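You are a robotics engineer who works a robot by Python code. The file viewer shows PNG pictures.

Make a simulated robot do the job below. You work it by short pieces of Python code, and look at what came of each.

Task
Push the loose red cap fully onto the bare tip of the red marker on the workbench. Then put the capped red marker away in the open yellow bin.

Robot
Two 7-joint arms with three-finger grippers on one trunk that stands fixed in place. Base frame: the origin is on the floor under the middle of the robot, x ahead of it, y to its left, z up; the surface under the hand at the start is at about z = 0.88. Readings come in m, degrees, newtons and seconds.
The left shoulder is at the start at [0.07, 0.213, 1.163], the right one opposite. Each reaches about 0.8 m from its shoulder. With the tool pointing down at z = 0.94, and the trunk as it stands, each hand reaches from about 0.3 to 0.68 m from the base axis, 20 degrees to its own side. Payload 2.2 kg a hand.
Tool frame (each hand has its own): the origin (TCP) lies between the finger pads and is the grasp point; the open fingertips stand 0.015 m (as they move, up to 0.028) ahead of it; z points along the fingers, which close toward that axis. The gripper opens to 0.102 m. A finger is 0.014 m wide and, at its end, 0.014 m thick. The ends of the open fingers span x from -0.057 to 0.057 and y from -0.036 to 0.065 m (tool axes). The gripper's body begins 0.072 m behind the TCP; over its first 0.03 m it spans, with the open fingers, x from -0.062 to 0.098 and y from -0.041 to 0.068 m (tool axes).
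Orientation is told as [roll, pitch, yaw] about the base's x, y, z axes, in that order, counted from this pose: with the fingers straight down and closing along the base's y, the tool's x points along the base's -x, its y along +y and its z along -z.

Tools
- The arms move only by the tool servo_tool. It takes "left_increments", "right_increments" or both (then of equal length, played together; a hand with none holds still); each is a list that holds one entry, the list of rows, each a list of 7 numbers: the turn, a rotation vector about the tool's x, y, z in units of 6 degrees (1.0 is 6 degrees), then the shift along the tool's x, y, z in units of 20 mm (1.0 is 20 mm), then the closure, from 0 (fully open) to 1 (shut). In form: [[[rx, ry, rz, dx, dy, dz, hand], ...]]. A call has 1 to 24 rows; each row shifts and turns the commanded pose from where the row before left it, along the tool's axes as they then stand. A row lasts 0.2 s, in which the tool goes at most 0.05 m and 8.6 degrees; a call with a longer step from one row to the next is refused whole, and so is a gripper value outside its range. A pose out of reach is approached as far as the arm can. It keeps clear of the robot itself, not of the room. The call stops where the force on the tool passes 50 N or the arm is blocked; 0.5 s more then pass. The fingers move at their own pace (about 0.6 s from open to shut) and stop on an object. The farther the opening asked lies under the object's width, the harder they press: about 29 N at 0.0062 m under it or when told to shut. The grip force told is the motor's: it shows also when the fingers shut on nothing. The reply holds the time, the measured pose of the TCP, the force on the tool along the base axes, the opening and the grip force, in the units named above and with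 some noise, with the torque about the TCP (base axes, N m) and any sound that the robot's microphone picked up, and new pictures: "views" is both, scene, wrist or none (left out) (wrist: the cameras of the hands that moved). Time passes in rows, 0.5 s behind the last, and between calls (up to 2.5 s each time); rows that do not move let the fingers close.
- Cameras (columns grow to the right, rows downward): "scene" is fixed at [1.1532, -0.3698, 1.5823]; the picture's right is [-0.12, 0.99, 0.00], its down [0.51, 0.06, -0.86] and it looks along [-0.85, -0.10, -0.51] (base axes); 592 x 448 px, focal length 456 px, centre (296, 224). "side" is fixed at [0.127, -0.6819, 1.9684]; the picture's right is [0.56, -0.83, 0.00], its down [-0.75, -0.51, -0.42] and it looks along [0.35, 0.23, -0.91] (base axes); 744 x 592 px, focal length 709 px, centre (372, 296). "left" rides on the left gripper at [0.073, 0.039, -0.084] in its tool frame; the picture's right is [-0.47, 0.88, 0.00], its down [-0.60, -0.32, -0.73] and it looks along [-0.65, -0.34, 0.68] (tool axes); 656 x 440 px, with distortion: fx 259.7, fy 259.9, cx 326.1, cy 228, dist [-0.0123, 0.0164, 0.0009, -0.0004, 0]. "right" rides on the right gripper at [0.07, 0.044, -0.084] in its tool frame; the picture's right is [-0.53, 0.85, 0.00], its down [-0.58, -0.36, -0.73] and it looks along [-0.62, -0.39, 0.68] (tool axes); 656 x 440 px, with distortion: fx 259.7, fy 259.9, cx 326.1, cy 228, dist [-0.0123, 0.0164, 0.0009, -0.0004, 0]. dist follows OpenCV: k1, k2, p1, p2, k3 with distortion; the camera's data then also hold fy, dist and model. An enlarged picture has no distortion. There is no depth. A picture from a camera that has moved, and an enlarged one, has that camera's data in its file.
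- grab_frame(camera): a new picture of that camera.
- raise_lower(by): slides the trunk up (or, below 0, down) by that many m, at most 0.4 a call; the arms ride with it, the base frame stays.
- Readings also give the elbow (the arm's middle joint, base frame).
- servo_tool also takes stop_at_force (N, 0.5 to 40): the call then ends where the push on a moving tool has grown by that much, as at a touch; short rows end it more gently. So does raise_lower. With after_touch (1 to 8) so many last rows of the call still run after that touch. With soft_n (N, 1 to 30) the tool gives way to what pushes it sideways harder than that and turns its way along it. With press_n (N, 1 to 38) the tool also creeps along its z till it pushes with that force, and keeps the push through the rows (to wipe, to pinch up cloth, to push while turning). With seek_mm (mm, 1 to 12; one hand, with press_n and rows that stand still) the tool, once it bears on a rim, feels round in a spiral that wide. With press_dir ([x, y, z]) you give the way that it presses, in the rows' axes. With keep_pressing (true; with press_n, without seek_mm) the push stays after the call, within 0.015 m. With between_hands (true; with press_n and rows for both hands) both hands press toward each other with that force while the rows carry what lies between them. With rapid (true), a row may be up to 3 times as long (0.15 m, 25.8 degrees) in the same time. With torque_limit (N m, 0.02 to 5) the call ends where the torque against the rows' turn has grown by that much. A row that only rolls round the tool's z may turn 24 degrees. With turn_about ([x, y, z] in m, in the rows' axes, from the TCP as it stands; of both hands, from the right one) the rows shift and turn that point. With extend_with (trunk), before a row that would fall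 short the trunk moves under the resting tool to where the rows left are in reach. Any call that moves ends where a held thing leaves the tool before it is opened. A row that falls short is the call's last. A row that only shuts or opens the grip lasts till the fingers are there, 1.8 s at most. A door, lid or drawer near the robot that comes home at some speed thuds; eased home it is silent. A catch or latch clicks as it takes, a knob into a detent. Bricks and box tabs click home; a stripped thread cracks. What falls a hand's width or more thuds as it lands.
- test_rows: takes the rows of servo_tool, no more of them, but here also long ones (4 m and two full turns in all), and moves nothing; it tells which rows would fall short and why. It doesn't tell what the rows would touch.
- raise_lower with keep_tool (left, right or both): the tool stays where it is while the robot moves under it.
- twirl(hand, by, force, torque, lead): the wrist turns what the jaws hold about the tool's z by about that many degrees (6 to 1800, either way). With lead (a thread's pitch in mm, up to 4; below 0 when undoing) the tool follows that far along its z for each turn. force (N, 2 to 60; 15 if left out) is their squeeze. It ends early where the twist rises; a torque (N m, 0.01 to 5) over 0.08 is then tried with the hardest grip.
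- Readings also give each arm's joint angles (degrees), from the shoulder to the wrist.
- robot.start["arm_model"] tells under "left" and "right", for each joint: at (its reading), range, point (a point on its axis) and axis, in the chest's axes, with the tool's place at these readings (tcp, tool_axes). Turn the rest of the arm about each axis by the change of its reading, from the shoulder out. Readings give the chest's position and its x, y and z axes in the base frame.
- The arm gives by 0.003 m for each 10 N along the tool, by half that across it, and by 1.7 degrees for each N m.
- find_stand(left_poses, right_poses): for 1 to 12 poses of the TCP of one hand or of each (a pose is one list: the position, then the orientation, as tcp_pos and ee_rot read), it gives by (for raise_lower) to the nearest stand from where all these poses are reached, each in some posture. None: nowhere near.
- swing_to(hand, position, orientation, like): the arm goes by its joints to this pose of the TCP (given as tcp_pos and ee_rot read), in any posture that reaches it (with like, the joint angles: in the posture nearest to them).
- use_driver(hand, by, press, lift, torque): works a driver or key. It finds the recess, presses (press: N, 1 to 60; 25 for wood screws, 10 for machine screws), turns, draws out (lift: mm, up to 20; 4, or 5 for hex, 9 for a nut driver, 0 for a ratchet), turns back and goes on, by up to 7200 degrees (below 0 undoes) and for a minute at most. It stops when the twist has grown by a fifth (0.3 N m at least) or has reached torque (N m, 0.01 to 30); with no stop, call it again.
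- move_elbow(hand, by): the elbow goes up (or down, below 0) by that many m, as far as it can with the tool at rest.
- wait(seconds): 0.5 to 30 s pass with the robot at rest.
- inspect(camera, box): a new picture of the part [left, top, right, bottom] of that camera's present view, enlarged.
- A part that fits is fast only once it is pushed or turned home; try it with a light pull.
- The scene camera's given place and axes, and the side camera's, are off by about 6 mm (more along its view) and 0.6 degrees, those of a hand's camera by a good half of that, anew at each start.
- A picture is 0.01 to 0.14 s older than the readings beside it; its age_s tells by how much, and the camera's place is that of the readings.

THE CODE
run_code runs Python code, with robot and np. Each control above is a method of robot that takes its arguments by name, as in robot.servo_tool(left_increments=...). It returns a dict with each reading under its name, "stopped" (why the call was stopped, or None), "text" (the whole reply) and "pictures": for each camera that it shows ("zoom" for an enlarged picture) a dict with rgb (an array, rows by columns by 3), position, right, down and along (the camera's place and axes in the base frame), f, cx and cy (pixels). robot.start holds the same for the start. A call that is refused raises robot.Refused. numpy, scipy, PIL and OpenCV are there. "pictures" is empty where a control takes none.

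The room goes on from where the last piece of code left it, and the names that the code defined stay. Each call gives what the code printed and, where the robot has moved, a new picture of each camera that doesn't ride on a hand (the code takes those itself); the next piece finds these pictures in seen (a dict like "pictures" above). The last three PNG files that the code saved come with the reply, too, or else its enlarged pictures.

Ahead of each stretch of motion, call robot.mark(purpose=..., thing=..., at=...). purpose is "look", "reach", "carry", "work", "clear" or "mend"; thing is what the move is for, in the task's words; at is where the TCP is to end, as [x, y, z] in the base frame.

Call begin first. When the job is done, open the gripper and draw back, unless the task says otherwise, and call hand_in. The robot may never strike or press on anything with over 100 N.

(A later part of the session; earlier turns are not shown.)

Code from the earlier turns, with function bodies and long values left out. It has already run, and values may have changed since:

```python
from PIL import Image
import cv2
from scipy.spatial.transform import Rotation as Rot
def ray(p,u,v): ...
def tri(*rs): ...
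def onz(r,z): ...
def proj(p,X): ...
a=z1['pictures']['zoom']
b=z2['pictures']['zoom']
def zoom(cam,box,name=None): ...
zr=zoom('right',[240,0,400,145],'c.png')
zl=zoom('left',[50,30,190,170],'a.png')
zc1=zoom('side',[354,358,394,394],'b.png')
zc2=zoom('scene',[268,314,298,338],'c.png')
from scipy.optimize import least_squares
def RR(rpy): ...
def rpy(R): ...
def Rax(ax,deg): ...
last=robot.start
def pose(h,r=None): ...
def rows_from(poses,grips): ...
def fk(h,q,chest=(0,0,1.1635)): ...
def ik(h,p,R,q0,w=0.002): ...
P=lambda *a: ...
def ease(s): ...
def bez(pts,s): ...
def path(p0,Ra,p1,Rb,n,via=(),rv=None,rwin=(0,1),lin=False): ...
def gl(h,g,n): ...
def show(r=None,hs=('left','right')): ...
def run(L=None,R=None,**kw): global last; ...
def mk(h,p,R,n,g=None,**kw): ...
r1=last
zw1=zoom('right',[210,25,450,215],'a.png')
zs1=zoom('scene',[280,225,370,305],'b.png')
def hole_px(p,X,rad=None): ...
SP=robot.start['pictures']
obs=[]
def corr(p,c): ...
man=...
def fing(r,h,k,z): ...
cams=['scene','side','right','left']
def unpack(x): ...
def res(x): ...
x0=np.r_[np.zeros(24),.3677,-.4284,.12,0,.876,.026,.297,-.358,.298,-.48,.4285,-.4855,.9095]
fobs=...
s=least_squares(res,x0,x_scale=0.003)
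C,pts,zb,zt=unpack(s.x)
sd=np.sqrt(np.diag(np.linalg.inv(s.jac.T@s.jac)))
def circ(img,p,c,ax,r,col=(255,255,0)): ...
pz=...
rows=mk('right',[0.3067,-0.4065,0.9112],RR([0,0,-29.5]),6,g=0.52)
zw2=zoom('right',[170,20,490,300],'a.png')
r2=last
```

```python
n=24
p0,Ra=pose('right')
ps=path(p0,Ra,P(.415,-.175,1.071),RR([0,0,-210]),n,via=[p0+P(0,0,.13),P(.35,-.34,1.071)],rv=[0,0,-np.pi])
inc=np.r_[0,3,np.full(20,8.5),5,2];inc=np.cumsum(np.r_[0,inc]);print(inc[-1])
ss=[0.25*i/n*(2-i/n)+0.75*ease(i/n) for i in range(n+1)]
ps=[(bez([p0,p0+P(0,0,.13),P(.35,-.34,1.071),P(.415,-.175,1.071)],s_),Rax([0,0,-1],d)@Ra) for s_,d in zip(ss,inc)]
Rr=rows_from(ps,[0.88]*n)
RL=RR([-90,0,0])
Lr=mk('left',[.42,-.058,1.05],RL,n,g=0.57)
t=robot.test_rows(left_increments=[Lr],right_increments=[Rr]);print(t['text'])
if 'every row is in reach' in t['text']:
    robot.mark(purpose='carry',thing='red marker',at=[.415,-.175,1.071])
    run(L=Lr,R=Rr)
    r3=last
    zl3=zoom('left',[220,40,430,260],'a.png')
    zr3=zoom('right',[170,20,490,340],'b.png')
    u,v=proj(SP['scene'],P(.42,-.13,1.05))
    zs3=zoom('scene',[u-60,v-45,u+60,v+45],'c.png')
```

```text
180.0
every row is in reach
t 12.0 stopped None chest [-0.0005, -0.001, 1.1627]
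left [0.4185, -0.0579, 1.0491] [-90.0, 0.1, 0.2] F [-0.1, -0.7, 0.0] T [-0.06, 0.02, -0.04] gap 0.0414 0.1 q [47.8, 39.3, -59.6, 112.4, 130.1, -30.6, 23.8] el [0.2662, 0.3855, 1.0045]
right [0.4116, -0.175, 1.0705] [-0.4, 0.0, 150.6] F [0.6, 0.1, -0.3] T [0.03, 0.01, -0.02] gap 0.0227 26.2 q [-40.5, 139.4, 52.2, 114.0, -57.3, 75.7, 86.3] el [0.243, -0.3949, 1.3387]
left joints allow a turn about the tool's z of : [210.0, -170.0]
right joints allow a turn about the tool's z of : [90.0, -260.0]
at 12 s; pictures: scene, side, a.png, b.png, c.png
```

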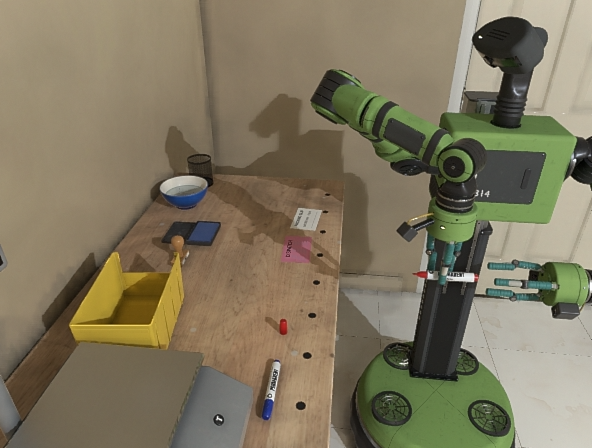

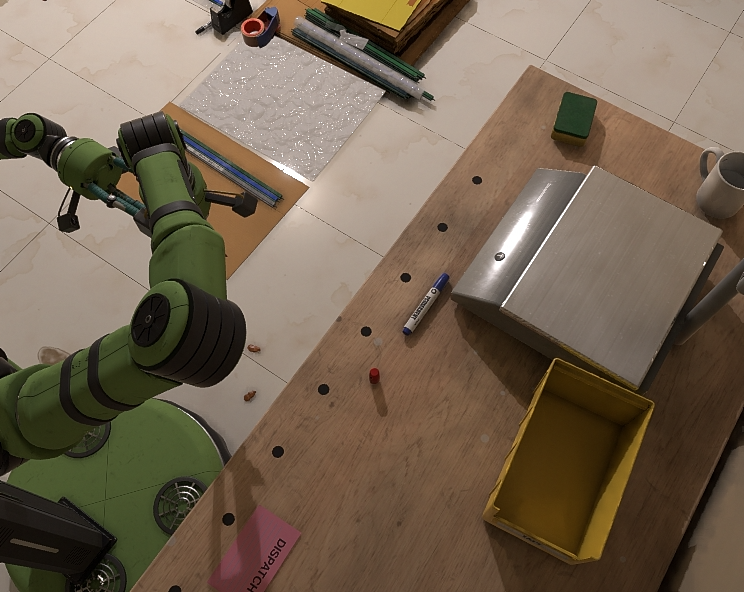

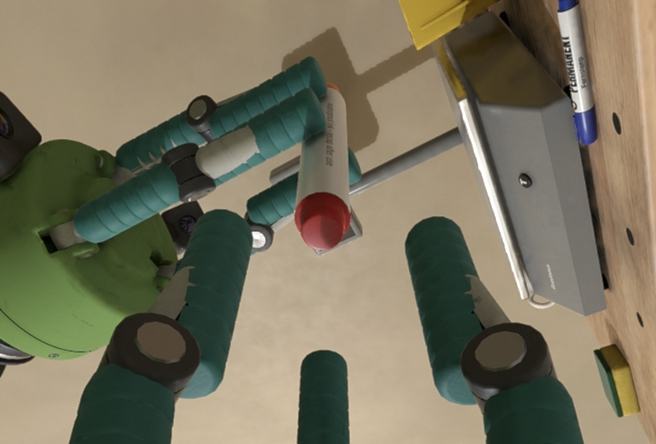

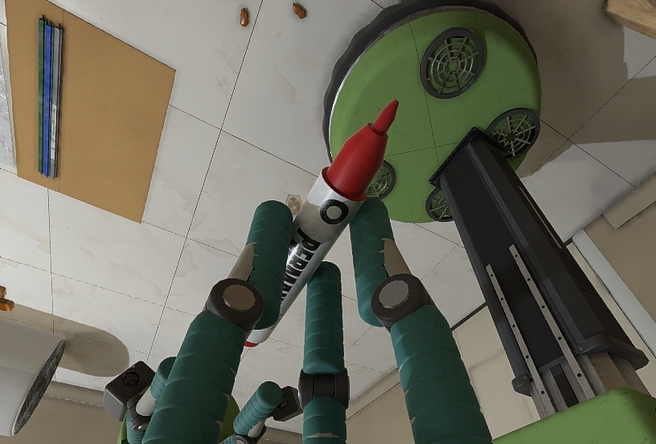

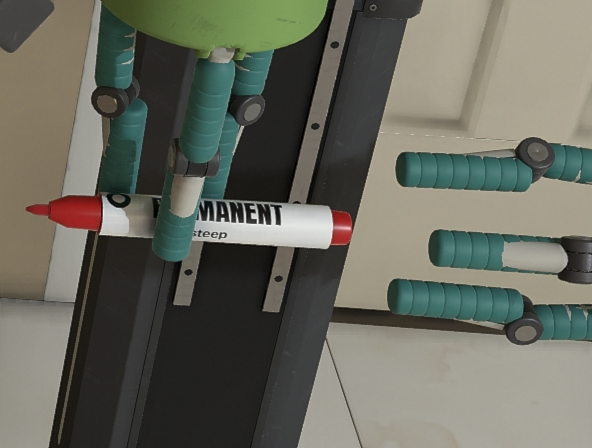

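```python
pr2,Rr2=pose('right',r2);pr3,Rr3=pose('right',r3);pl3,Rl3=pose('left',r3)
cz=corr(zw2,C['right'])
tip2=onz(ray(cz,406,115),zb+.008);sh2=(onz(ray(cz,321,196),zb+.008)+onz(ray(cz,372,225),zb+.008))/2
print('at grasp',tip2,sh2,Rr2.T@(tip2-pr2),Rr2.T@(sh2-pr2))
print('kin now',pr3+Rr3@Rr2.T@(tip2-pr2),pr3+Rr3@Rr2.T@(P(.3025,-.4755,zb+.008)-pr2))
cs=corr(zs3,C['scene']);cl=corr(zl3,C['left']);cr=corr(zr3,C['right'])
tail,e=tri(ray(cs,351,229),ray(cl,321,232));print('tail',tail,e,Rl3.T@(tail-pl3))
tip,e=tri(ray(cs,26,209),ray(cr,396,100));print('tip',tip,e,Rl3.T@(tip-pl3))
for nm,pz in(('a.png',cl),('b.png',cs)):
    im=pz['rgb'].copy()
    for k in(90,210,330):
        circ(im,pz,fing(r3,'left',k,0.0265),Rl3[:,2],0.006)
        circ(im,pz,fing(r3,'right',k,0.0275),Rr3[:,2],0.006)
    ax=(tip-tail)/np.linalg.norm(tip-tail)
    for s_,r_ in((0,.006),(.006,.008),(.094,.008)):circ(im,pz,tail+ax*s_,ax,r_,(0,255,255))
    Image.fromarray(im).save(nm)
```

```text
at grasp [ 0.3028 -0.3554  0.8889] [ 0.3033 -0.3839  0.8889] [0.0296 0.042  0.0213] [0.0149 0.0176 0.0213]
kin now [ 0.4168 -0.2259  1.0489] [ 0.4161 -0.1058  1.0497]
tail [ 0.4141 -0.1045  1.0492] [0.0009, 0.0009] [ 0.0045 -0.0001  0.0466]
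tip [ 0.4151 -0.2257  1.0475] [0.0023, 0.0023] [0.004  0.0016 0.1678]
at 12 s; pictures: a.png, b.png
```

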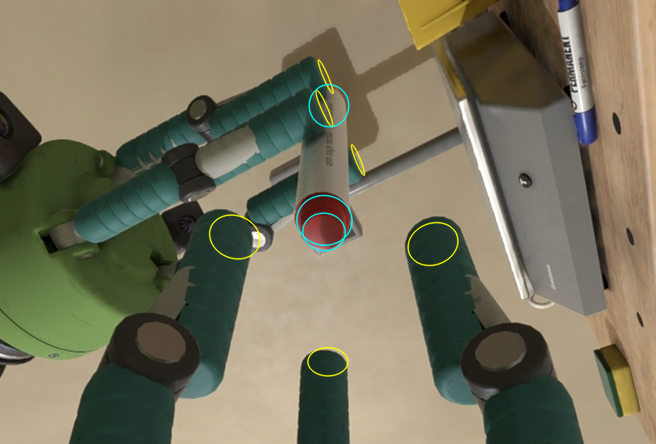

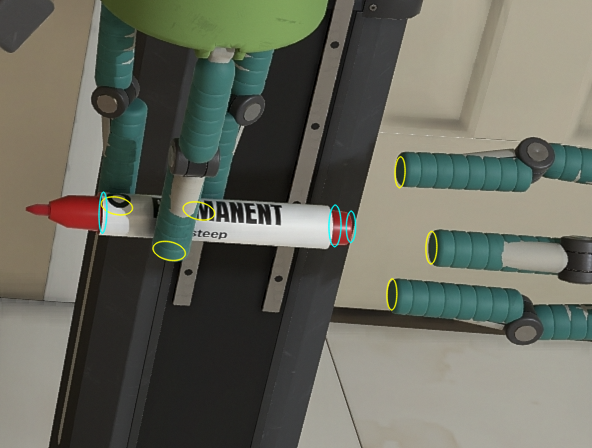

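```python
robot.mark(purpose='reach',thing='red marker',at=[.4153,-.116,1.0495])
run(L=mk('left',[.4153,-.116,1.0495],Rl3,6,g=0.66,via=[P(.4153,-.08,1.0495)]))
if last['stopped'] is None and np.linalg.norm(last['left_contact_force'])<3:
    run(L=[[0,0,0,0,0,0,g] for g in(0.75,0.82,0.9,1.0)])
r4=last
zl4=zoom('left',[220,40,430,260],'a.png')
u,v=proj(SP['scene'],P(.415,-.15,1.05))
zs4=zoom('scene',[u-50,v-38,u+50,v+38],'c.png')
```

```text
t 13.7 stopped None chest [-0.0004, -0.0012, 1.1627]
left [0.4156, -0.1155, 1.0506] [-90.2, 0.1, 0.0] F [-0.5, 0.3, -0.4] T [-0.02, 0.01, 0.05] gap 0.0342 0.1 q [52.7, 30.9, -66.6, 109.7, 123.1, -23.8, 29.9] el [0.2934, 0.3433, 1.0075]
right [0.4116, -0.1752, 1.0704] [-0.4, 0.0, 150.7] F [-0.2, -1.4, 0.3] T [-0.03, -0.03, -0.01] gap 0.0227 25.7 q [-40.5, 139.4, 52.1, 114.0, -57.3, 75.7, 86.3] el [0.2413, -0.3914, 1.3382]
left joints allow a turn about the tool's z of : [210.0, -170.0]
t 15.3 stopped None chest [-0.0004, -0.0011, 1.1627]
left [0.416, -0.1157, 1.0509] [-90.2, 0.1, 0.1] F [0.4, -0.1, -0.4] T [-0.02, 0.02, 0.03] gap 0.0145 26.4 q [52.8, 30.9, -66.7, 109.6, 123.0, -23.7, 30.0] el [0.2945, 0.3452, 1.0058]
right [0.4115, -0.1751, 1.0703] [-0.3, 0.1, 150.7] F [-1.1, 0.2, -0.5] T [-0.04, 0.0, 0.01] gap 0.0227 25.7 q [-40.5, 139.4, 52.2, 114.0, -57.3, 75.7, 86.2] el [0.2413, -0.3914, 1.3382]
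left_mean force : [0.29, -0.18, 0.32]
right_mean force : [-0.55, 0.12, -0.37]
left joints allow a turn about the tool's z of : [210.0, -170.0]
at 15 s; pictures: scene, side, a.png, c.png
```

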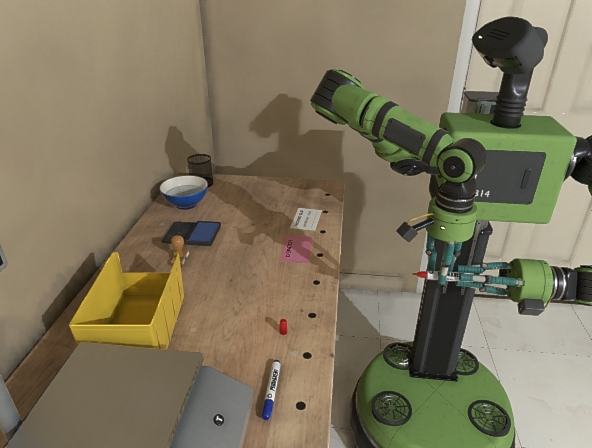

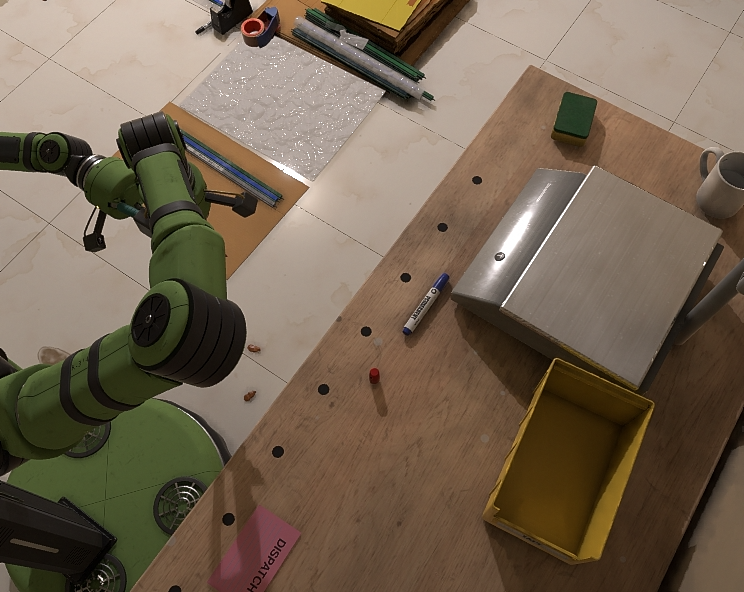

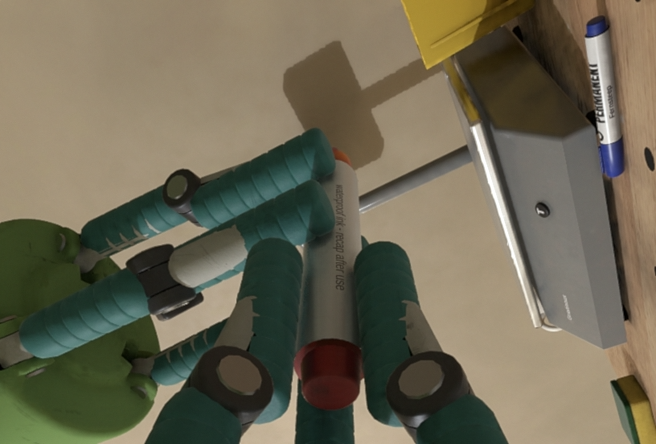

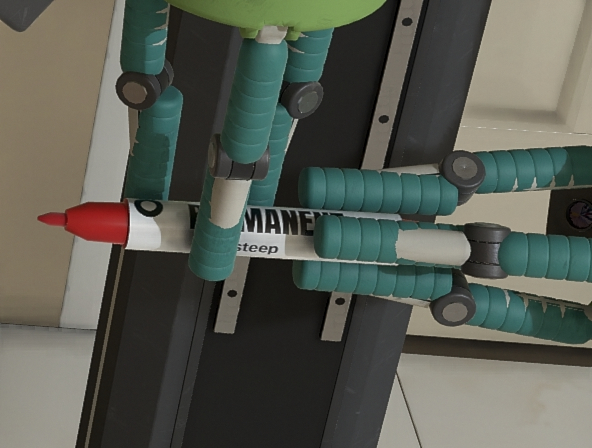

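```python
p0,Ra=pose('right')
robot.mark(purpose='clear',thing='red marker',at=list(map(float,p0)))
run(R=[[0,0,0,0,0,0,0.66]])
if last['right_finger_gap']>0.031 and last['left_finger_gap']>0.012:
    robot.mark(purpose='reach',thing='red cap',at=[.432,-.480,0.914])
    run(R=mk('right',[.433,-.480,0.965],RR([0,0,150]),15,g=0.55,via=[p0+P(-.002,-.02,.075),P(.425,-.33,1.16),P(.433,-.48,1.07)]))
    r5=last
    zr5=zoom('right',[240,100,420,250],'a.png')
    zl5=zoom('left',[260,70,390,230],'b.png')
    u,v=proj(SP['scene'],P(.432,-.48,.93))
    zs5=zoom('scene',[u-45,v-34,u+45,v+34],'c.png')
```

```text
t 15.9 stopped None chest [-0.0004, -0.0011, 1.1627]
left [0.4158, -0.1157, 1.0507] [-90.2, 0.1, 0.0] F [-0.2, -0.4, 0.0] T [-0.01, 0.0, 0.03] gap 0.0145 26.6 q [52.8, 30.9, -66.7, 109.6, 123.0, -23.7, 30.0] el [0.2945, 0.3452, 1.0058]
right [0.4116, -0.1751, 1.0704] [-0.4, 0.0, 150.6] F [0.3, -0.1, -1.1] T [-0.02, 0.02, 0.04] gap 0.0327 0.0 q [-40.5, 139.4, 52.2, 114.0, -57.3, 75.7, 86.2] el [0.2413, -0.3914, 1.3382]
left_mean force : [0.35, -0.06, 0.36]
right_mean force : [-0.36, 0.56, -0.05]
right joints allow a turn about the tool's z of : [90.0, -260.0]
t 19.6 stopped None chest [-0.0004, -0.0011, 1.1626]
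left [0.416, -0.1156, 1.0508] [-90.2, 0.1, 0.0] F [-0.4, 0.0, 0.3] T [0.01, 0.03, -0.02] gap 0.0145 26.1 q [52.8, 30.9, -66.7, 109.6, 123.0, -23.7, 30.0] el [0.2945, 0.3452, 1.0058]
right [0.4305, -0.4812, 0.9691] [0.5, 0.0, 149.8] F [-1.2, -0.1, -0.5] T [-0.03, 0.0, 0.0] gap 0.0448 0.1 q [-42.9, 106.3, 34.6, 90.2, -78.4, 81.1, 39.8] el [0.1541, -0.4986, 1.2239]
right joints allow a turn about the tool's z of : [130.0, -210.0]
at 20 s; pictures: scene, side, a.png, b.png, c.png
```

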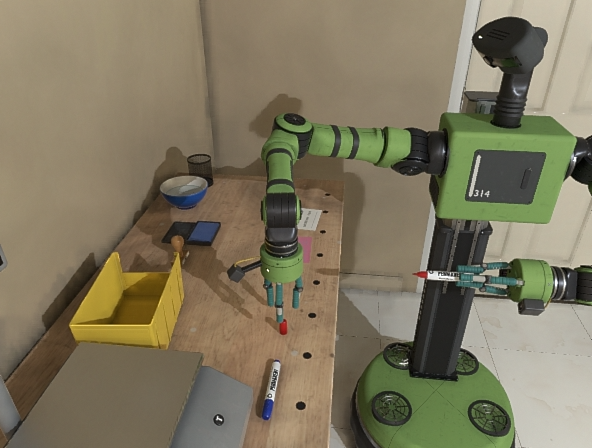

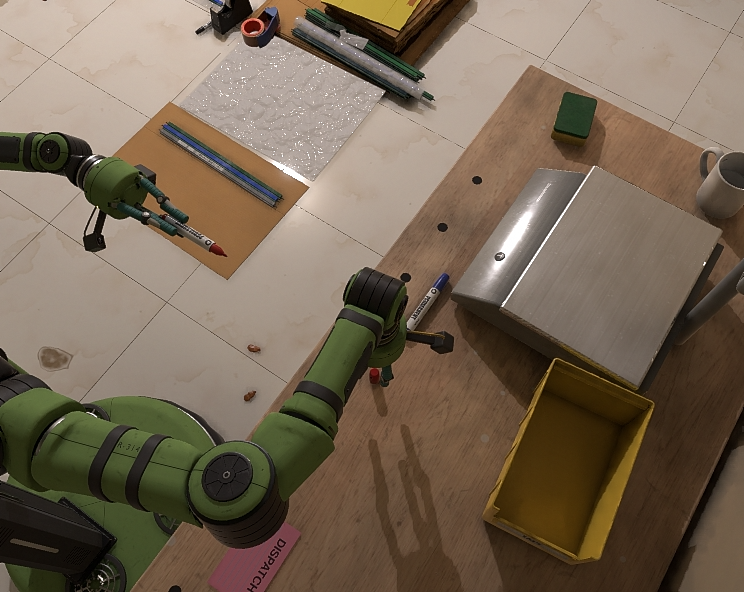

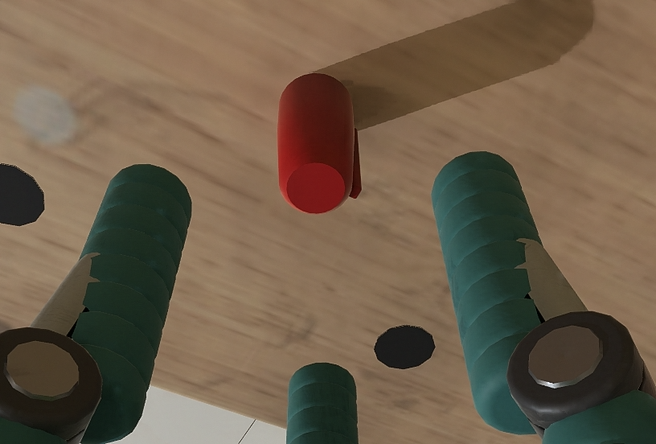

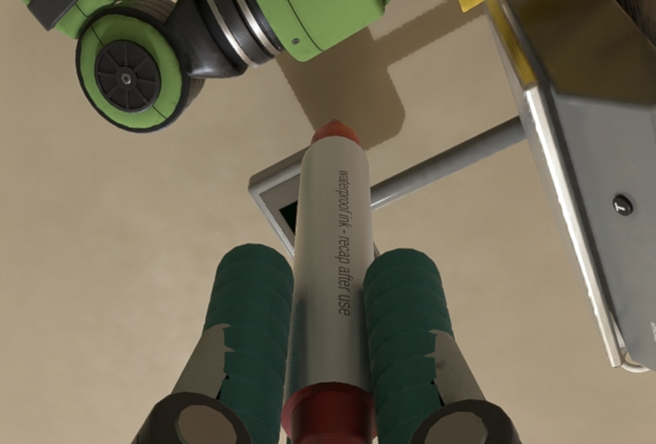

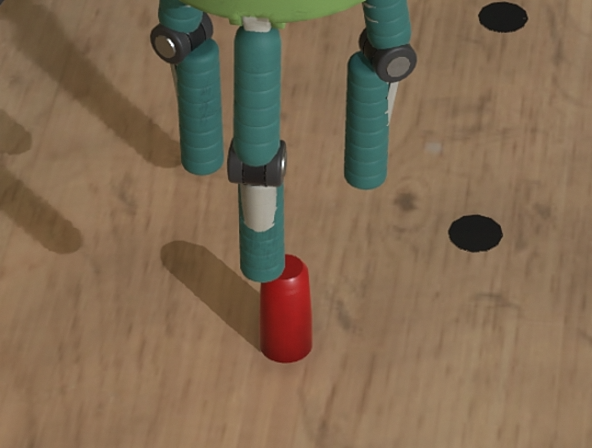

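```python
cr=corr(zr5,C['right'])
print(onz(ray(cr,316,188),0.9141),tri(ray(cr,316,188),ray(corr(zc1,C['side']),379.5,231),ray(corr(zc2,C['scene']),300.5,137)))
print(onz(ray(cr,404,346.5),zb),pts['h2'])
im=cr['rgb'].copy();pr5,Rr5=pose('right')
for k in(90,210,330):circ(im,cr,fing(r5,'right',k,0.026),Rr5[:,2],0.006)
c=onz(ray(cr,316,188),0.9141)
circ(im,cr,c,[0,0,1],.0054,(0,255,255));circ(im,cr,P(c[0],c[1],zb),[0,0,1],.0082,(0,255,255))
Image.fromarray(im).save('a.png')
u,v=proj(SP['side'],P(.416,-.17,1.05));zd5=zoom('side',[u-62,v-50,u+62,v+50],'b.png')
u,v=proj(SP['scene'],P(.416,-.17,1.05));zs5b=zoom('scene',[u-45,v-34,u+45,v+34],'c.png')
```

```text
[ 0.4286 -0.4766  0.9141] (array([ 0.4311, -0.4794,  0.9156]), [0.0025, 0.0009, 0.0018])
[ 0.3686 -0.42    0.8809] [ 0.3718 -0.4231  0.8809]
at 20 s; pictures: a.png, b.png, c.png
```

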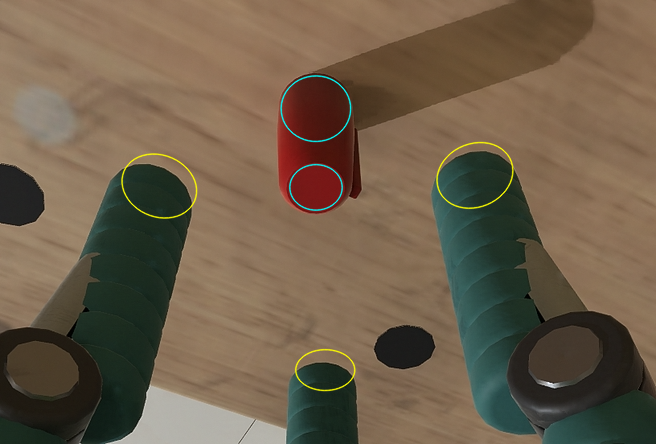

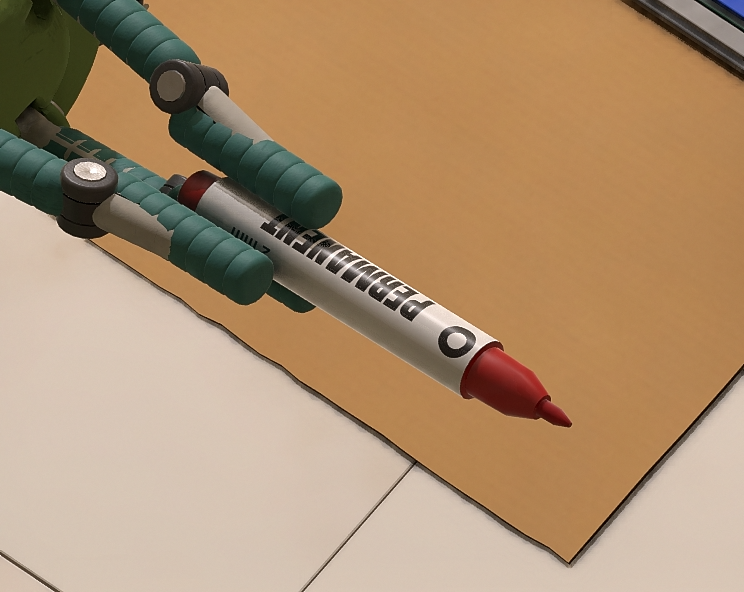

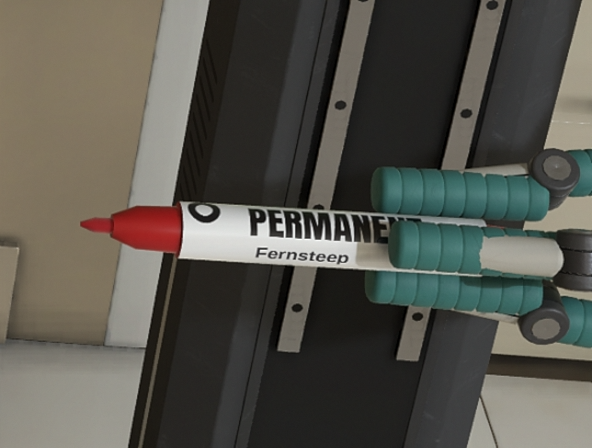

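```python
man+= [('right',zr5,'cap',(316,188)),('right',zr5,'h2',(404,346.5))]
fobs=[('scene',zs1,r1,'right',330,(284,223)),('scene',zs1,r1,'right',210,(195,298)),('scene',zs1,r1,'right',90,(355.5,310)),
('right',zw1,r1,'right',330,(155,319)),('right',zw1,r1,'right',90,(475,307)),
('right',zr5,r5,'right',330,(153,196)),('right',zr5,r5,'right',90,(475,184)),('right',zr5,r5,'right',210,(322,382.5)),
('scene',zs5,r5,'right',330,(262.5,269)),('scene',zs5,r5,'right',90,(202.5,164)),('scene',zs5,r5,'right',210,(364.5,178)),
('scene',zs3,r3,'left',330,(401,169)),('scene',zs3,r3,'left',210,(433,248)),('scene',zs3,r3,'left',90,(392,297)),
('left',zl3,r3,'left',330,(224,231)),('left',zl3,r3,'left',90,(435,239)),('left',zl3,r3,'left',210,(323.5,364))]
_fing=fing
def ztip(gap,z): return z-0.013*((gap-0.01)/0.09)**2
def fing(r,h,k,z): return _fing(r,h,k,ztip(r[h+'_finger_gap'],z+0.002))
s=least_squares(res,s.x,x_scale=0.003)
C,pts,zb,zt=unpack(s.x);sd=np.sqrt(np.diag(np.linalg.inv(s.jac.T@s.jac)))
print(C,pts['cap'],pts['h2'],zb,zt+.002,np.sqrt(np.mean(s.fun**2)),sep='\n')
cr=corr(zr5,C['right']);print(onz(ray(cr,316,188),pts['cap'][2]),onz(ray(cr,316,107),zb))
```

```text
{'scene': array([ 0.003 , -0.0027,  0.0081, -0.0018,  0.0038,  0.0022]), 'side': array([-0.0003, -0.0013,  0.0075,  0.0045, -0.0036, -0.0041]), 'right': array([ 0.0012, -0.0022,  0.0017,  0.0054, -0.0081, -0.0011]), 'left': array([ 0.0028, -0.0003,  0.0033,  0.003 , -0.0045,  0.0022])}
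[ 0.4298 -0.4786  0.9153]
[ 0.3705 -0.4221  0.8813]
0.8812815908094278
0.028242723979485483
0.5627723931235034
[ 0.4295 -0.4785  0.9153] [ 0.4295 -0.4786  0.8813]
at 20 s; pictures: none, as the robot has not moved
```

```python
robot.mark(purpose='reach',thing='red cap',at=[.4296,-.4786,0.913])
p0,Ra=pose('right')
run(R=mk('right',[.4297,-.4785,0.9130],RR([0,0,150]),6,g=0.66,via=[P(.4297,-.4785,.945)]))
e=pose('right')[0]-P(.4296,-.4786,.913);print(e)
if last['stopped'] is None and np.linalg.norm(last['right_contact_force'])<3 and np.linalg.norm(e)<0.0025:
    run(R=[[0,0,0,0,0,0,g] for g in(0.75,0.81,0.86,1.0)])
r6=last
zr6=zoom('right',[250,150,410,300],'a.png')
u,v=proj(SP['scene'],P(.427,-.483,.905))
zs6=zoom('scene',[u-35,v-27,u+35,v+27],'c.png')
```

```text
t 21.3 stopped None chest [0.0001, 0.0002, 1.1625]
left [0.416, -0.1156, 1.0509] [-90.2, 0.0, 0.0] F [-0.5, 0.3, -0.5] T [0.01, 0.03, -0.01] gap 0.0145 25.8 q [53.0, 30.9, -66.8, 109.7, 123.0, -23.6, 30.3] el [0.293, 0.3469, 1.0076]
right [0.4316, -0.4771, 0.9118] [0.0, -0.1, 149.8] F [-1.0, -0.2, -0.5] T [-0.01, -0.02, 0.02] gap 0.0329 0.1 q [-50.3, 107.3, 32.6, 90.3, -78.4, 71.4, 40.2] el [0.167, -0.4965, 1.2104]
right joints allow a turn about the tool's z of : [130.0, -210.0]
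[ 0.002   0.0015 -0.0012]
at 21 s; pictures: scene, side, a.png, c.png
```

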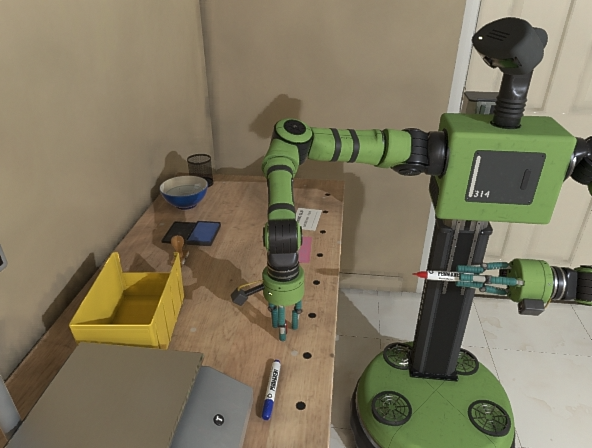

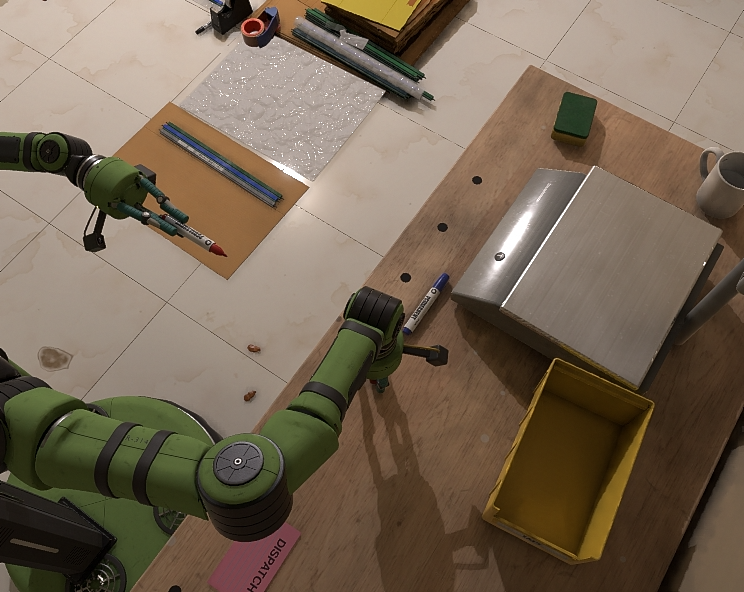

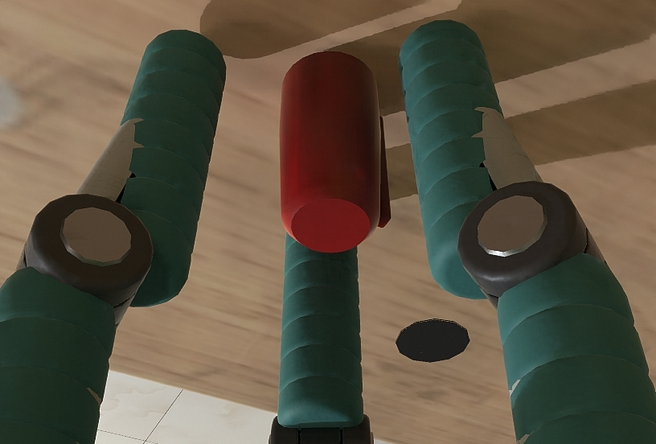

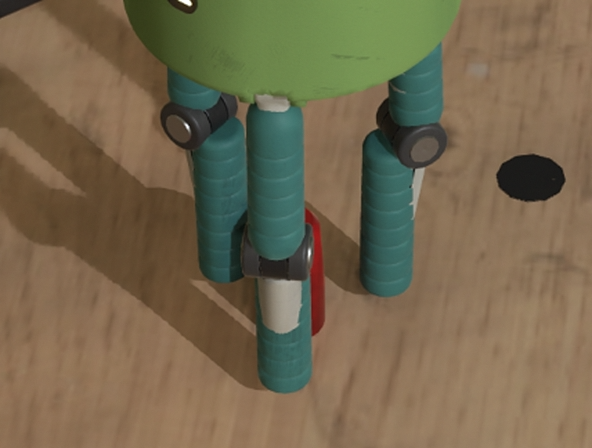

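```python
p0,Ra=pose('right')
d=Ra.T@(P(.4296,-.4786,.9128)-p0)/0.02
run(R=[[0,0,0,*map(float,d*f),g] for f,g in((.6,.70),(.4,.75),(0,.81),(0,.86),(0,1.0))])
r6=last
zr6=zoom('right',[250,150,410,300],'a.png')
zs6=zoom('scene',[u-35,v-27,u+35,v+27],'c.png')
```

```text
t 23.1 stopped None chest [0.0001, 0.0002, 1.1625]
left [0.416, -0.1156, 1.0508] [-90.2, 0.1, 0.0] F [-0.3, 0.2, 0.4] T [0.0, 0.04, 0.0] gap 0.0145 26.2 q [53.0, 30.9, -66.7, 109.7, 123.0, -23.6, 30.2] el [0.293, 0.3469, 1.0076]
right [0.4295, -0.4784, 0.9139] [0.0, -0.1, 149.8] F [-0.1, -0.5, -0.1] T [0.03, -0.01, 0.0] gap 0.0129 28.7 q [-49.7, 106.7, 32.4, 90.7, -78.9, 71.8, 40.1] el [0.165, -0.4991, 1.212]
left_mean force : [0.2, 0.08, 0.27]
right_mean force : [0.0, -0.02, -0.1]
right joints allow a turn about the tool's z of : [130.0, -210.0]
at 23 s; pictures: scene, side, a.png, c.png
```

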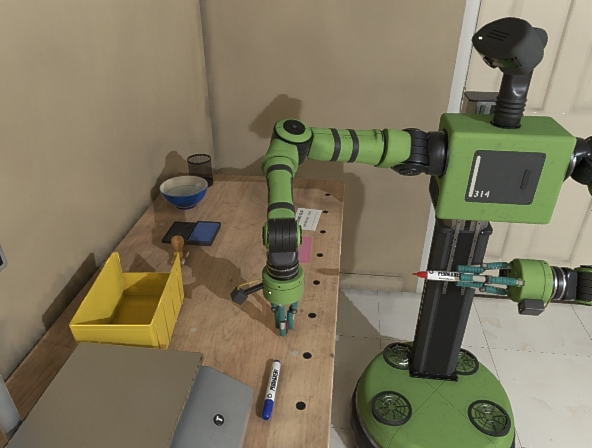

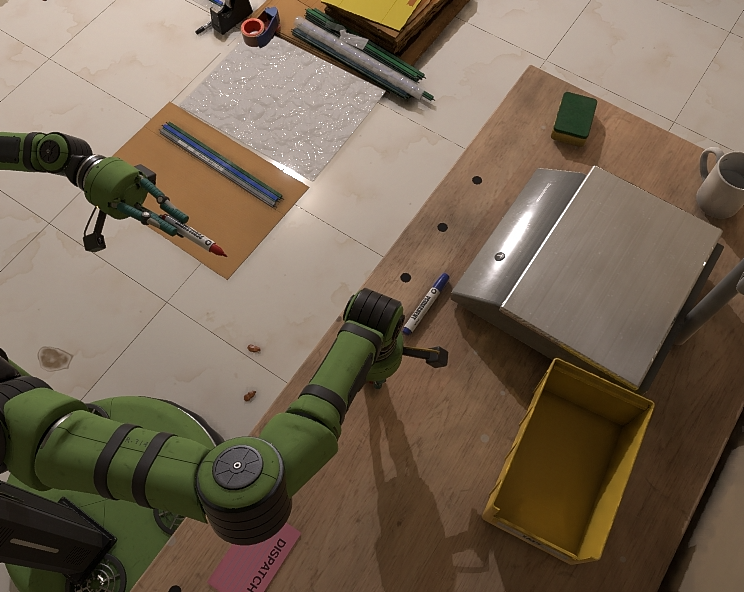

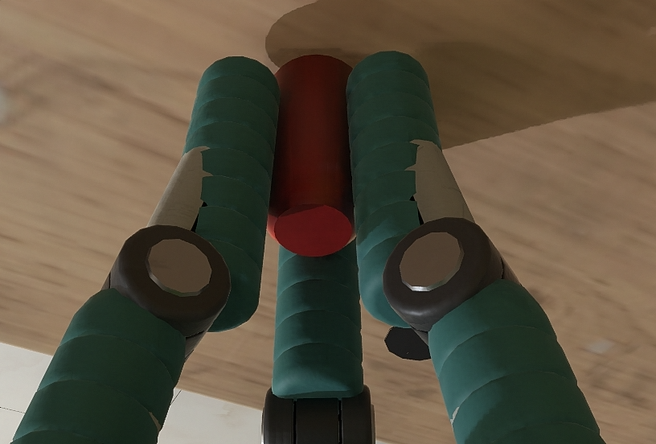

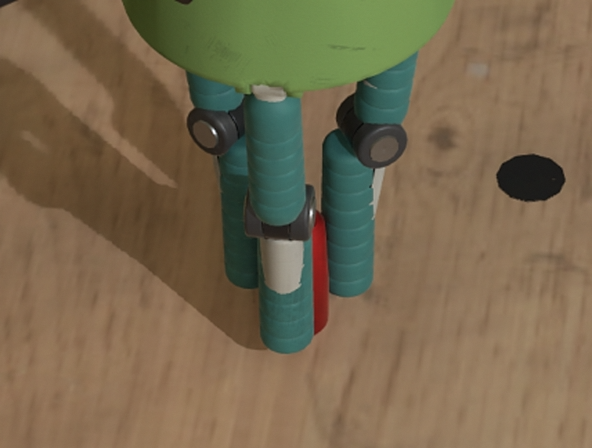

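```python
cd=corr(zd5,C['side']);cs=corr(zs5b,C['scene']);pl5,Rl5=pose('left',r5)
tip,e=tri(ray(cd,571,425),ray(cs,80,223.5));print(tip,e,Rl5.T@(tip-pl5))
sh,e=tri(ray(cd,482,371),ray(cs,180,230));print(sh,e,Rl5.T@(sh-pl5))
p0,Ra=pose('right')
RM=Rax([1,0,0],90)@RR([0,0,150])
tg=P(tip[0],-.271,tip[2])
Rr=mk('right',tg,RM,17,via=[p0+P(0,0,.10),P(tg[0],-.39,tg[2])],rwin=(0.1,0.97))
t=robot.test_rows(right_increments=[Rr]);print(t['text'])
if 'every row is in reach' in t['text'] and np.linalg.norm(tip-P(.416,-.226,1.05))<0.005:
    robot.mark(purpose='carry',thing='red cap',at=list(map(float,tg)))
    run(R=Rr)
    r7=last
    def views(X,w=32):
        u,v=proj(corr(SP['side'],C['side']),X);zd=zoom('side',[u-w*1.3,v-w*1.03,u+w*1.3,v+w*1.03],'a.png')
        u,v=proj(corr(SP['scene'],C['scene']),X);zs=zoom('scene',[u-w,v-w*.76,u+w,v+w*.76],'b.png')
        zl=zoom('left',[275,70,385,144]);zr=zoom('right',[235,100,421,225])
        Image.fromarray(np.vstack([zl['rgb'],zr['rgb']])).save('c.png')
        return [corr(z,C[c]) for z,c in((zd,'side'),(zs,'scene'),(zl,'left'),(zr,'right'))]
    V7=views(P(.416,-.23,1.05))
```

```text
[ 0.4178 -0.2286  1.0499] [0.0002, 0.0002] [-0.0019  0.0013  0.113 ]
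[ 0.4174 -0.2002  1.0496] [0.0001, 0.0001] [-0.0014  0.0015  0.0846]
every row is in reach
t 25.4 stopped stopped in row 9 (right hand): the held thing left the tool; the commanded pose is now the measured one chest [0.0001, 0.0002, 1.1625]
left [0.4159, -0.1157, 1.0508] [-90.2, 0.0, 0.0] F [-0.4, -0.2, -0.2] T [0.03, -0.02, -0.01] gap 0.0145 25.7 q [53.0, 30.9, -66.8, 109.7, 123.0, -23.6, 30.3] el [0.293, 0.3469, 1.0076]
right [0.4244, -0.4186, 1.0192] [-36.9, -19.0, 156.4] F [0.9, -0.1, -0.5] T [-0.01, -0.05, 0.01] gap 0.0 29.0 q [-48.2, 103.6, 40.1, 75.2, -38.3, 89.1, 21.5] el [0.1503, -0.5014, 1.2054]
right joints allow a turn about the tool's z of : [190.0, -190.0]
stopped in row 9 (right hand) : the held thing left the tool; the commanded pose is now the measured one
at 25 s; pictures: scene, side, a.png, b.png, c.png
```

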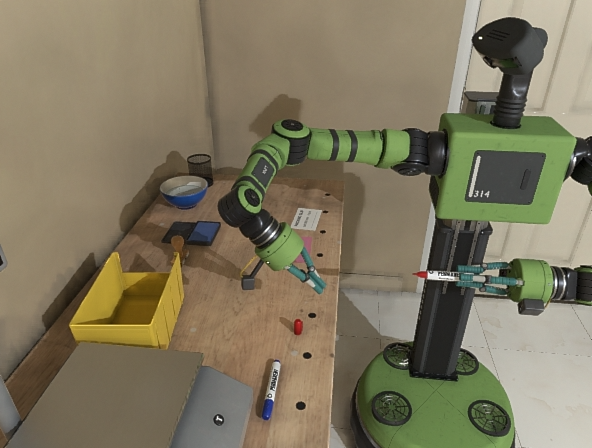

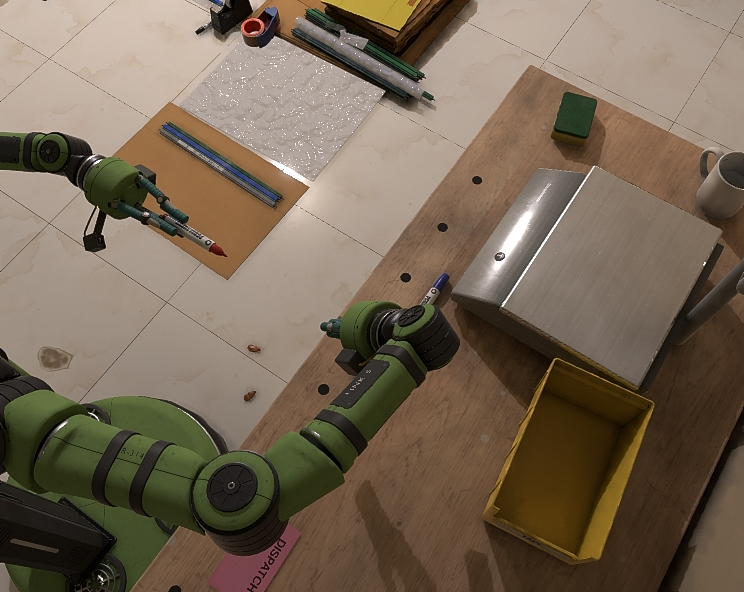

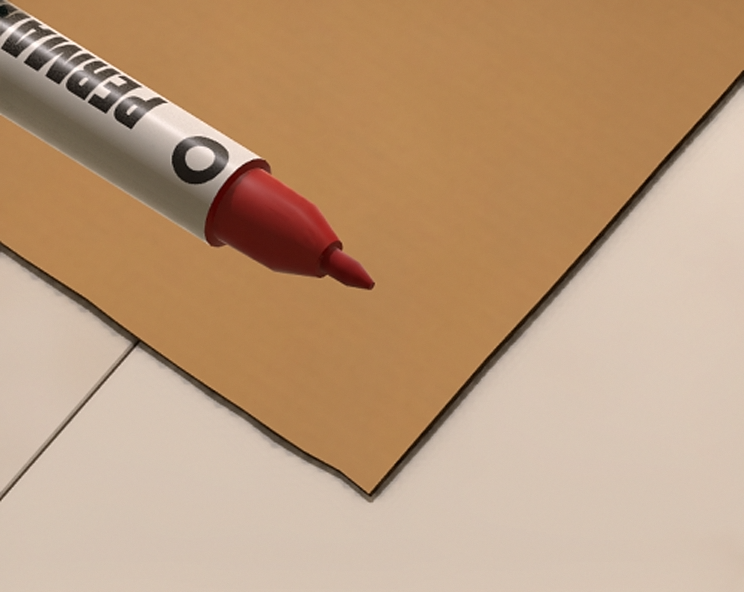

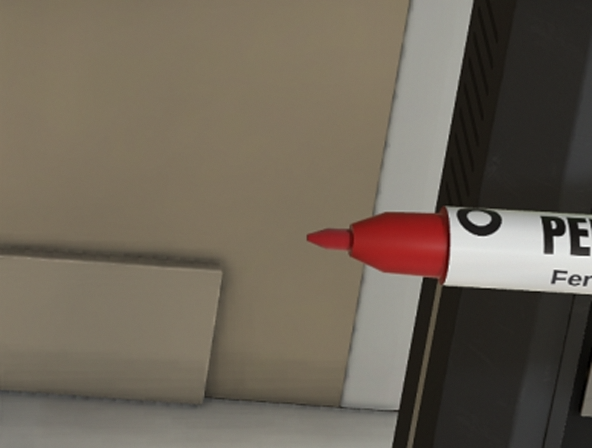

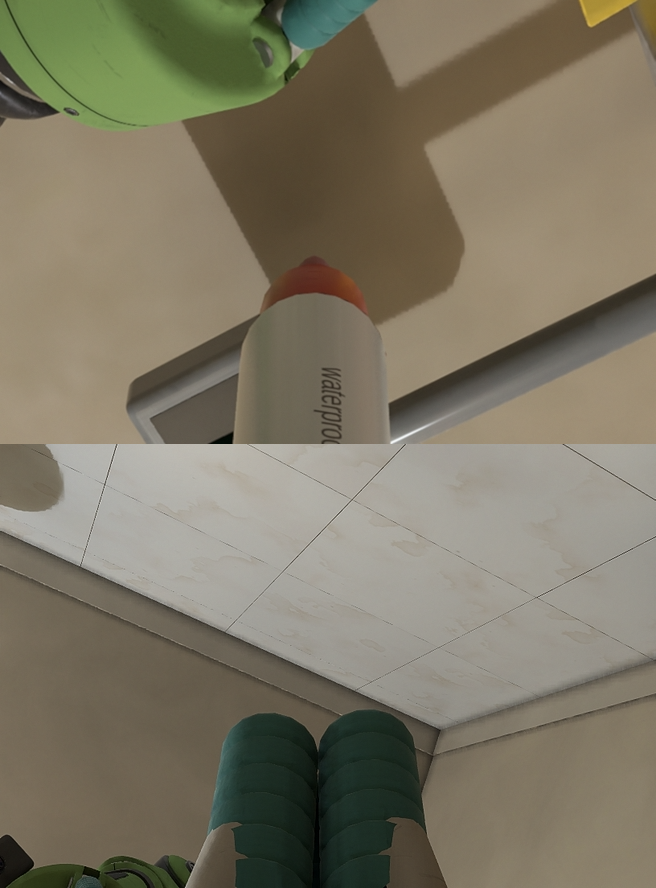

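```python
print(last['text'])
zs8=zoom('scene',[268,303,328,349],'a.png')
w8=robot.grab_frame(camera='right')['pictures']['right'];Image.fromarray(w8['rgb']).save('b.png')
X=onz(ray(corr(SP['scene'],C['scene']),298,326),zb+.008);print(X)
w8l=robot.grab_frame(camera='left')['pictures']['left']
u,v=proj(corr(w8l,C['left']),X);print(u,v)
zl8=zoom('left',[u-45,max(v-30,0),u+45,max(v-30,0)+60],'c.png')
```

```text
time: 25.4
left_tcp_pos: [0.4159, -0.1157, 1.0508]
left_ee_rot: [-90.2, 0.0, 0.0]
left_contact_force: [-0.4, -0.2, -0.2]
left_ft_torque: [0.03, -0.02, -0.01]
left_finger_gap: 0.0145
left_grasp_force: 25.7
left_joint angles: [53.0, 30.9, -66.8, 109.7, 123.0, -23.6, 30.3]
left_elbow: [0.293, 0.3469, 1.0076]
right_tcp_pos: [0.4244, -0.4186, 1.0192]
right_ee_rot: [-36.9, -19.0, 156.4]
right_contact_force: [0.9, -0.1, -0.5]
right_ft_torque: [-0.01, -0.05, 0.01]
right_finger_gap: 0.0
right_grasp_force: 29.0
right_joint angles: [-48.2, 103.6, 40.1, 75.2, -38.3, 89.1, 21.5]
right_elbow: [0.1503, -0.5014, 1.2054]
right joints allow a turn about the tool's z of: [190.0, -190.0]
trunk travel left (down, up): [-0.699, 0.241]
chest position: [0.0001, 0.0002, 1.1625]
chest axes: [[1.0, 0.0, 0.0], [0.0, 1.0, 0.0], [0.0, 0.0, 1.0]]
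stopped in row 9 (right hand): the held thing left the tool; the commanded pose is now the measured one
[ 0.4159 -0.4495  0.8893]
456.30709155807256 -45.29785551322834
at 25 s; pictures: a.png, b.png, c.png
```

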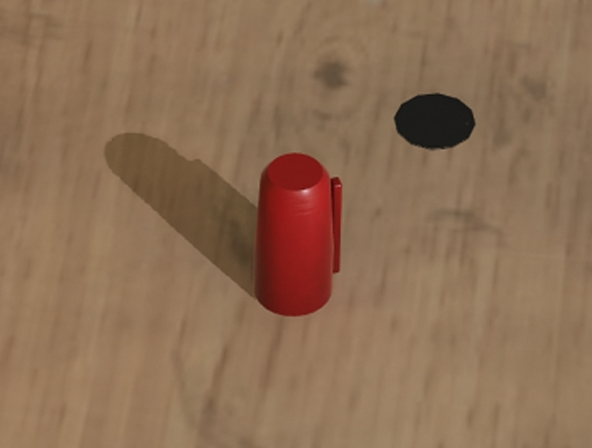

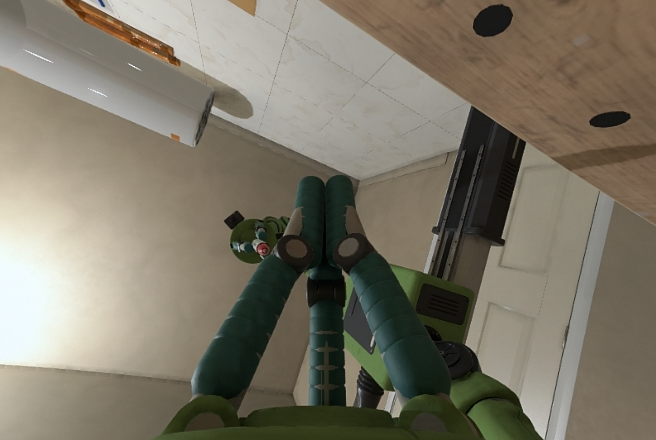

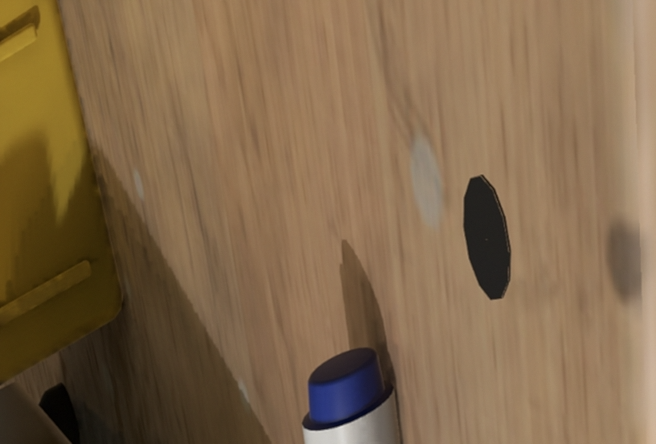

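```python
cs=corr(zs8,C['scene'])
c8=onz(ray(cs,293.5,171.5),0.9153);old=onz(ray(corr(zc2,C['scene']),300.5,137),0.9153)
c8=c8-old+P(.4296,-.4786,.9153);print(c8,old)
robot.mark(purpose='mend',thing='red cap',at=[float(c8[0]),float(c8[1]),0.912])
run(R=mk('right',[c8[0],c8[1],0.957],RR([0,0,198]),11,g=0.6,via=[P(c8[0],c8[1],1.0)]))
r9=last
zr9=zoom('right',[240,110,420,260],'a.png')
```

```text
[ 0.4262 -0.4484  0.9153] [ 0.4307 -0.479   0.9153]
t 28.1 stopped None chest [0.0001, 0.0002, 1.1625]
left [0.4159, -0.1156, 1.0508] [-90.2, 0.1, 0.0] F [-0.5, -0.4, -0.3] T [0.02, -0.01, -0.01] gap 0.0139 26.1 q [53.0, 30.9, -66.7, 109.7, 123.0, -23.6, 30.2] el [0.293, 0.3469, 1.0076]
right [0.4267, -0.4481, 0.9567] [-0.2, -0.1, -162.0] F [-0.2, 0.7, 0.1] T [0.02, 0.01, -0.02] gap 0.039 0.1 q [-42.6, 106.6, 33.5, 96.8, -78.7, 78.6, -2.0] el [0.1547, -0.4963, 1.2205]
right joints allow a turn about the tool's z of : [170.0, -170.0]
at 28 s; pictures: scene, side, a.png
```

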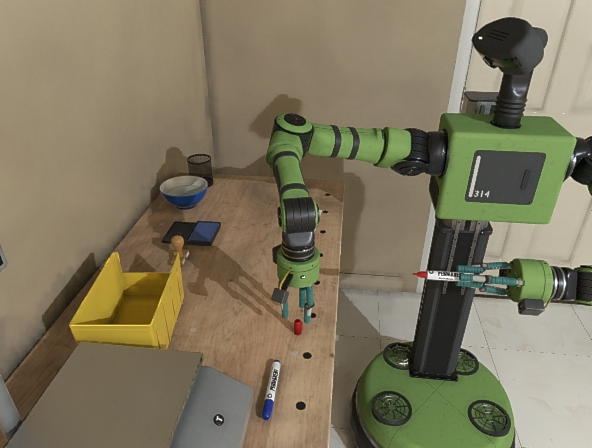

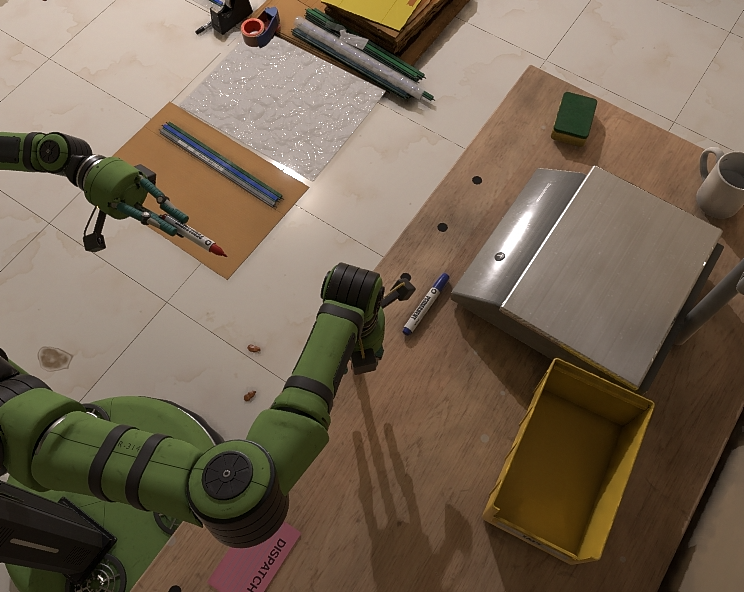

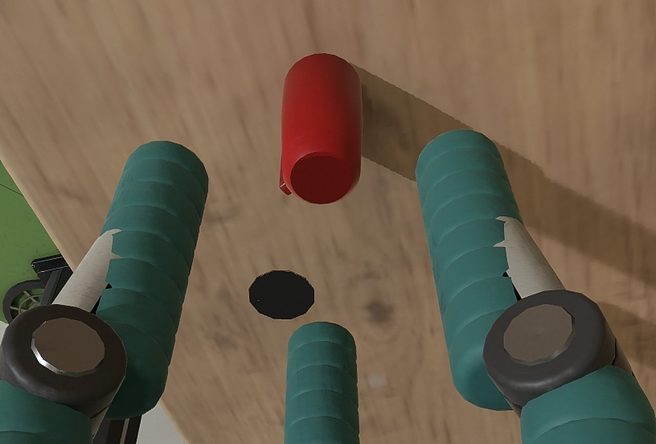

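```python
def onx(r,x):
    o,d=r;return o+d*(x-o[0])/d[0]
print('t15',onx(ray(corr(zs4,C['scene']),38,218),.4178))
print('t20',onx(ray(corr(zs5b,C['scene']),80,223.5),.4178))
print('t25',onx(ray(V7[1],307,238),.4178))
u,v=proj(SP['scene'],P(.416,-.17,1.05));zs9b=zoom('scene',[u-45,v-34,u+45,v+34],'a.png')
zl9=zoom('left',[260,70,390,230],'b.png')
cr=corr(zr9,C['right']);c9=onz(ray(cr,320.5,177.5),0.9153);print(c9,onz(ray(cr,282,294.5),zb),pts['h2'])
for z in(.905,.91):
    d=onz(ray(cr,285,190),z)-c9;print(np.hypot(*d[:2]),np.degrees(np.arctan2(d[1],d[0])))
zr9b=zoom('right',[290,115,366,190],'c.png')
```

```text
t15 [ 0.4178 -0.2286  1.0497]
t20 [ 0.4178 -0.2287  1.0498]
t25 [ 0.4178 -0.2286  1.0495]
[ 0.4256 -0.4495  0.9153] [ 0.3688 -0.4237  0.8813] [ 0.3705 -0.4221  0.8813]
0.012496631013404019 129.115859783064
0.009685397886691647 118.15574570714425
at 28 s; pictures: a.png, b.png, c.png
```

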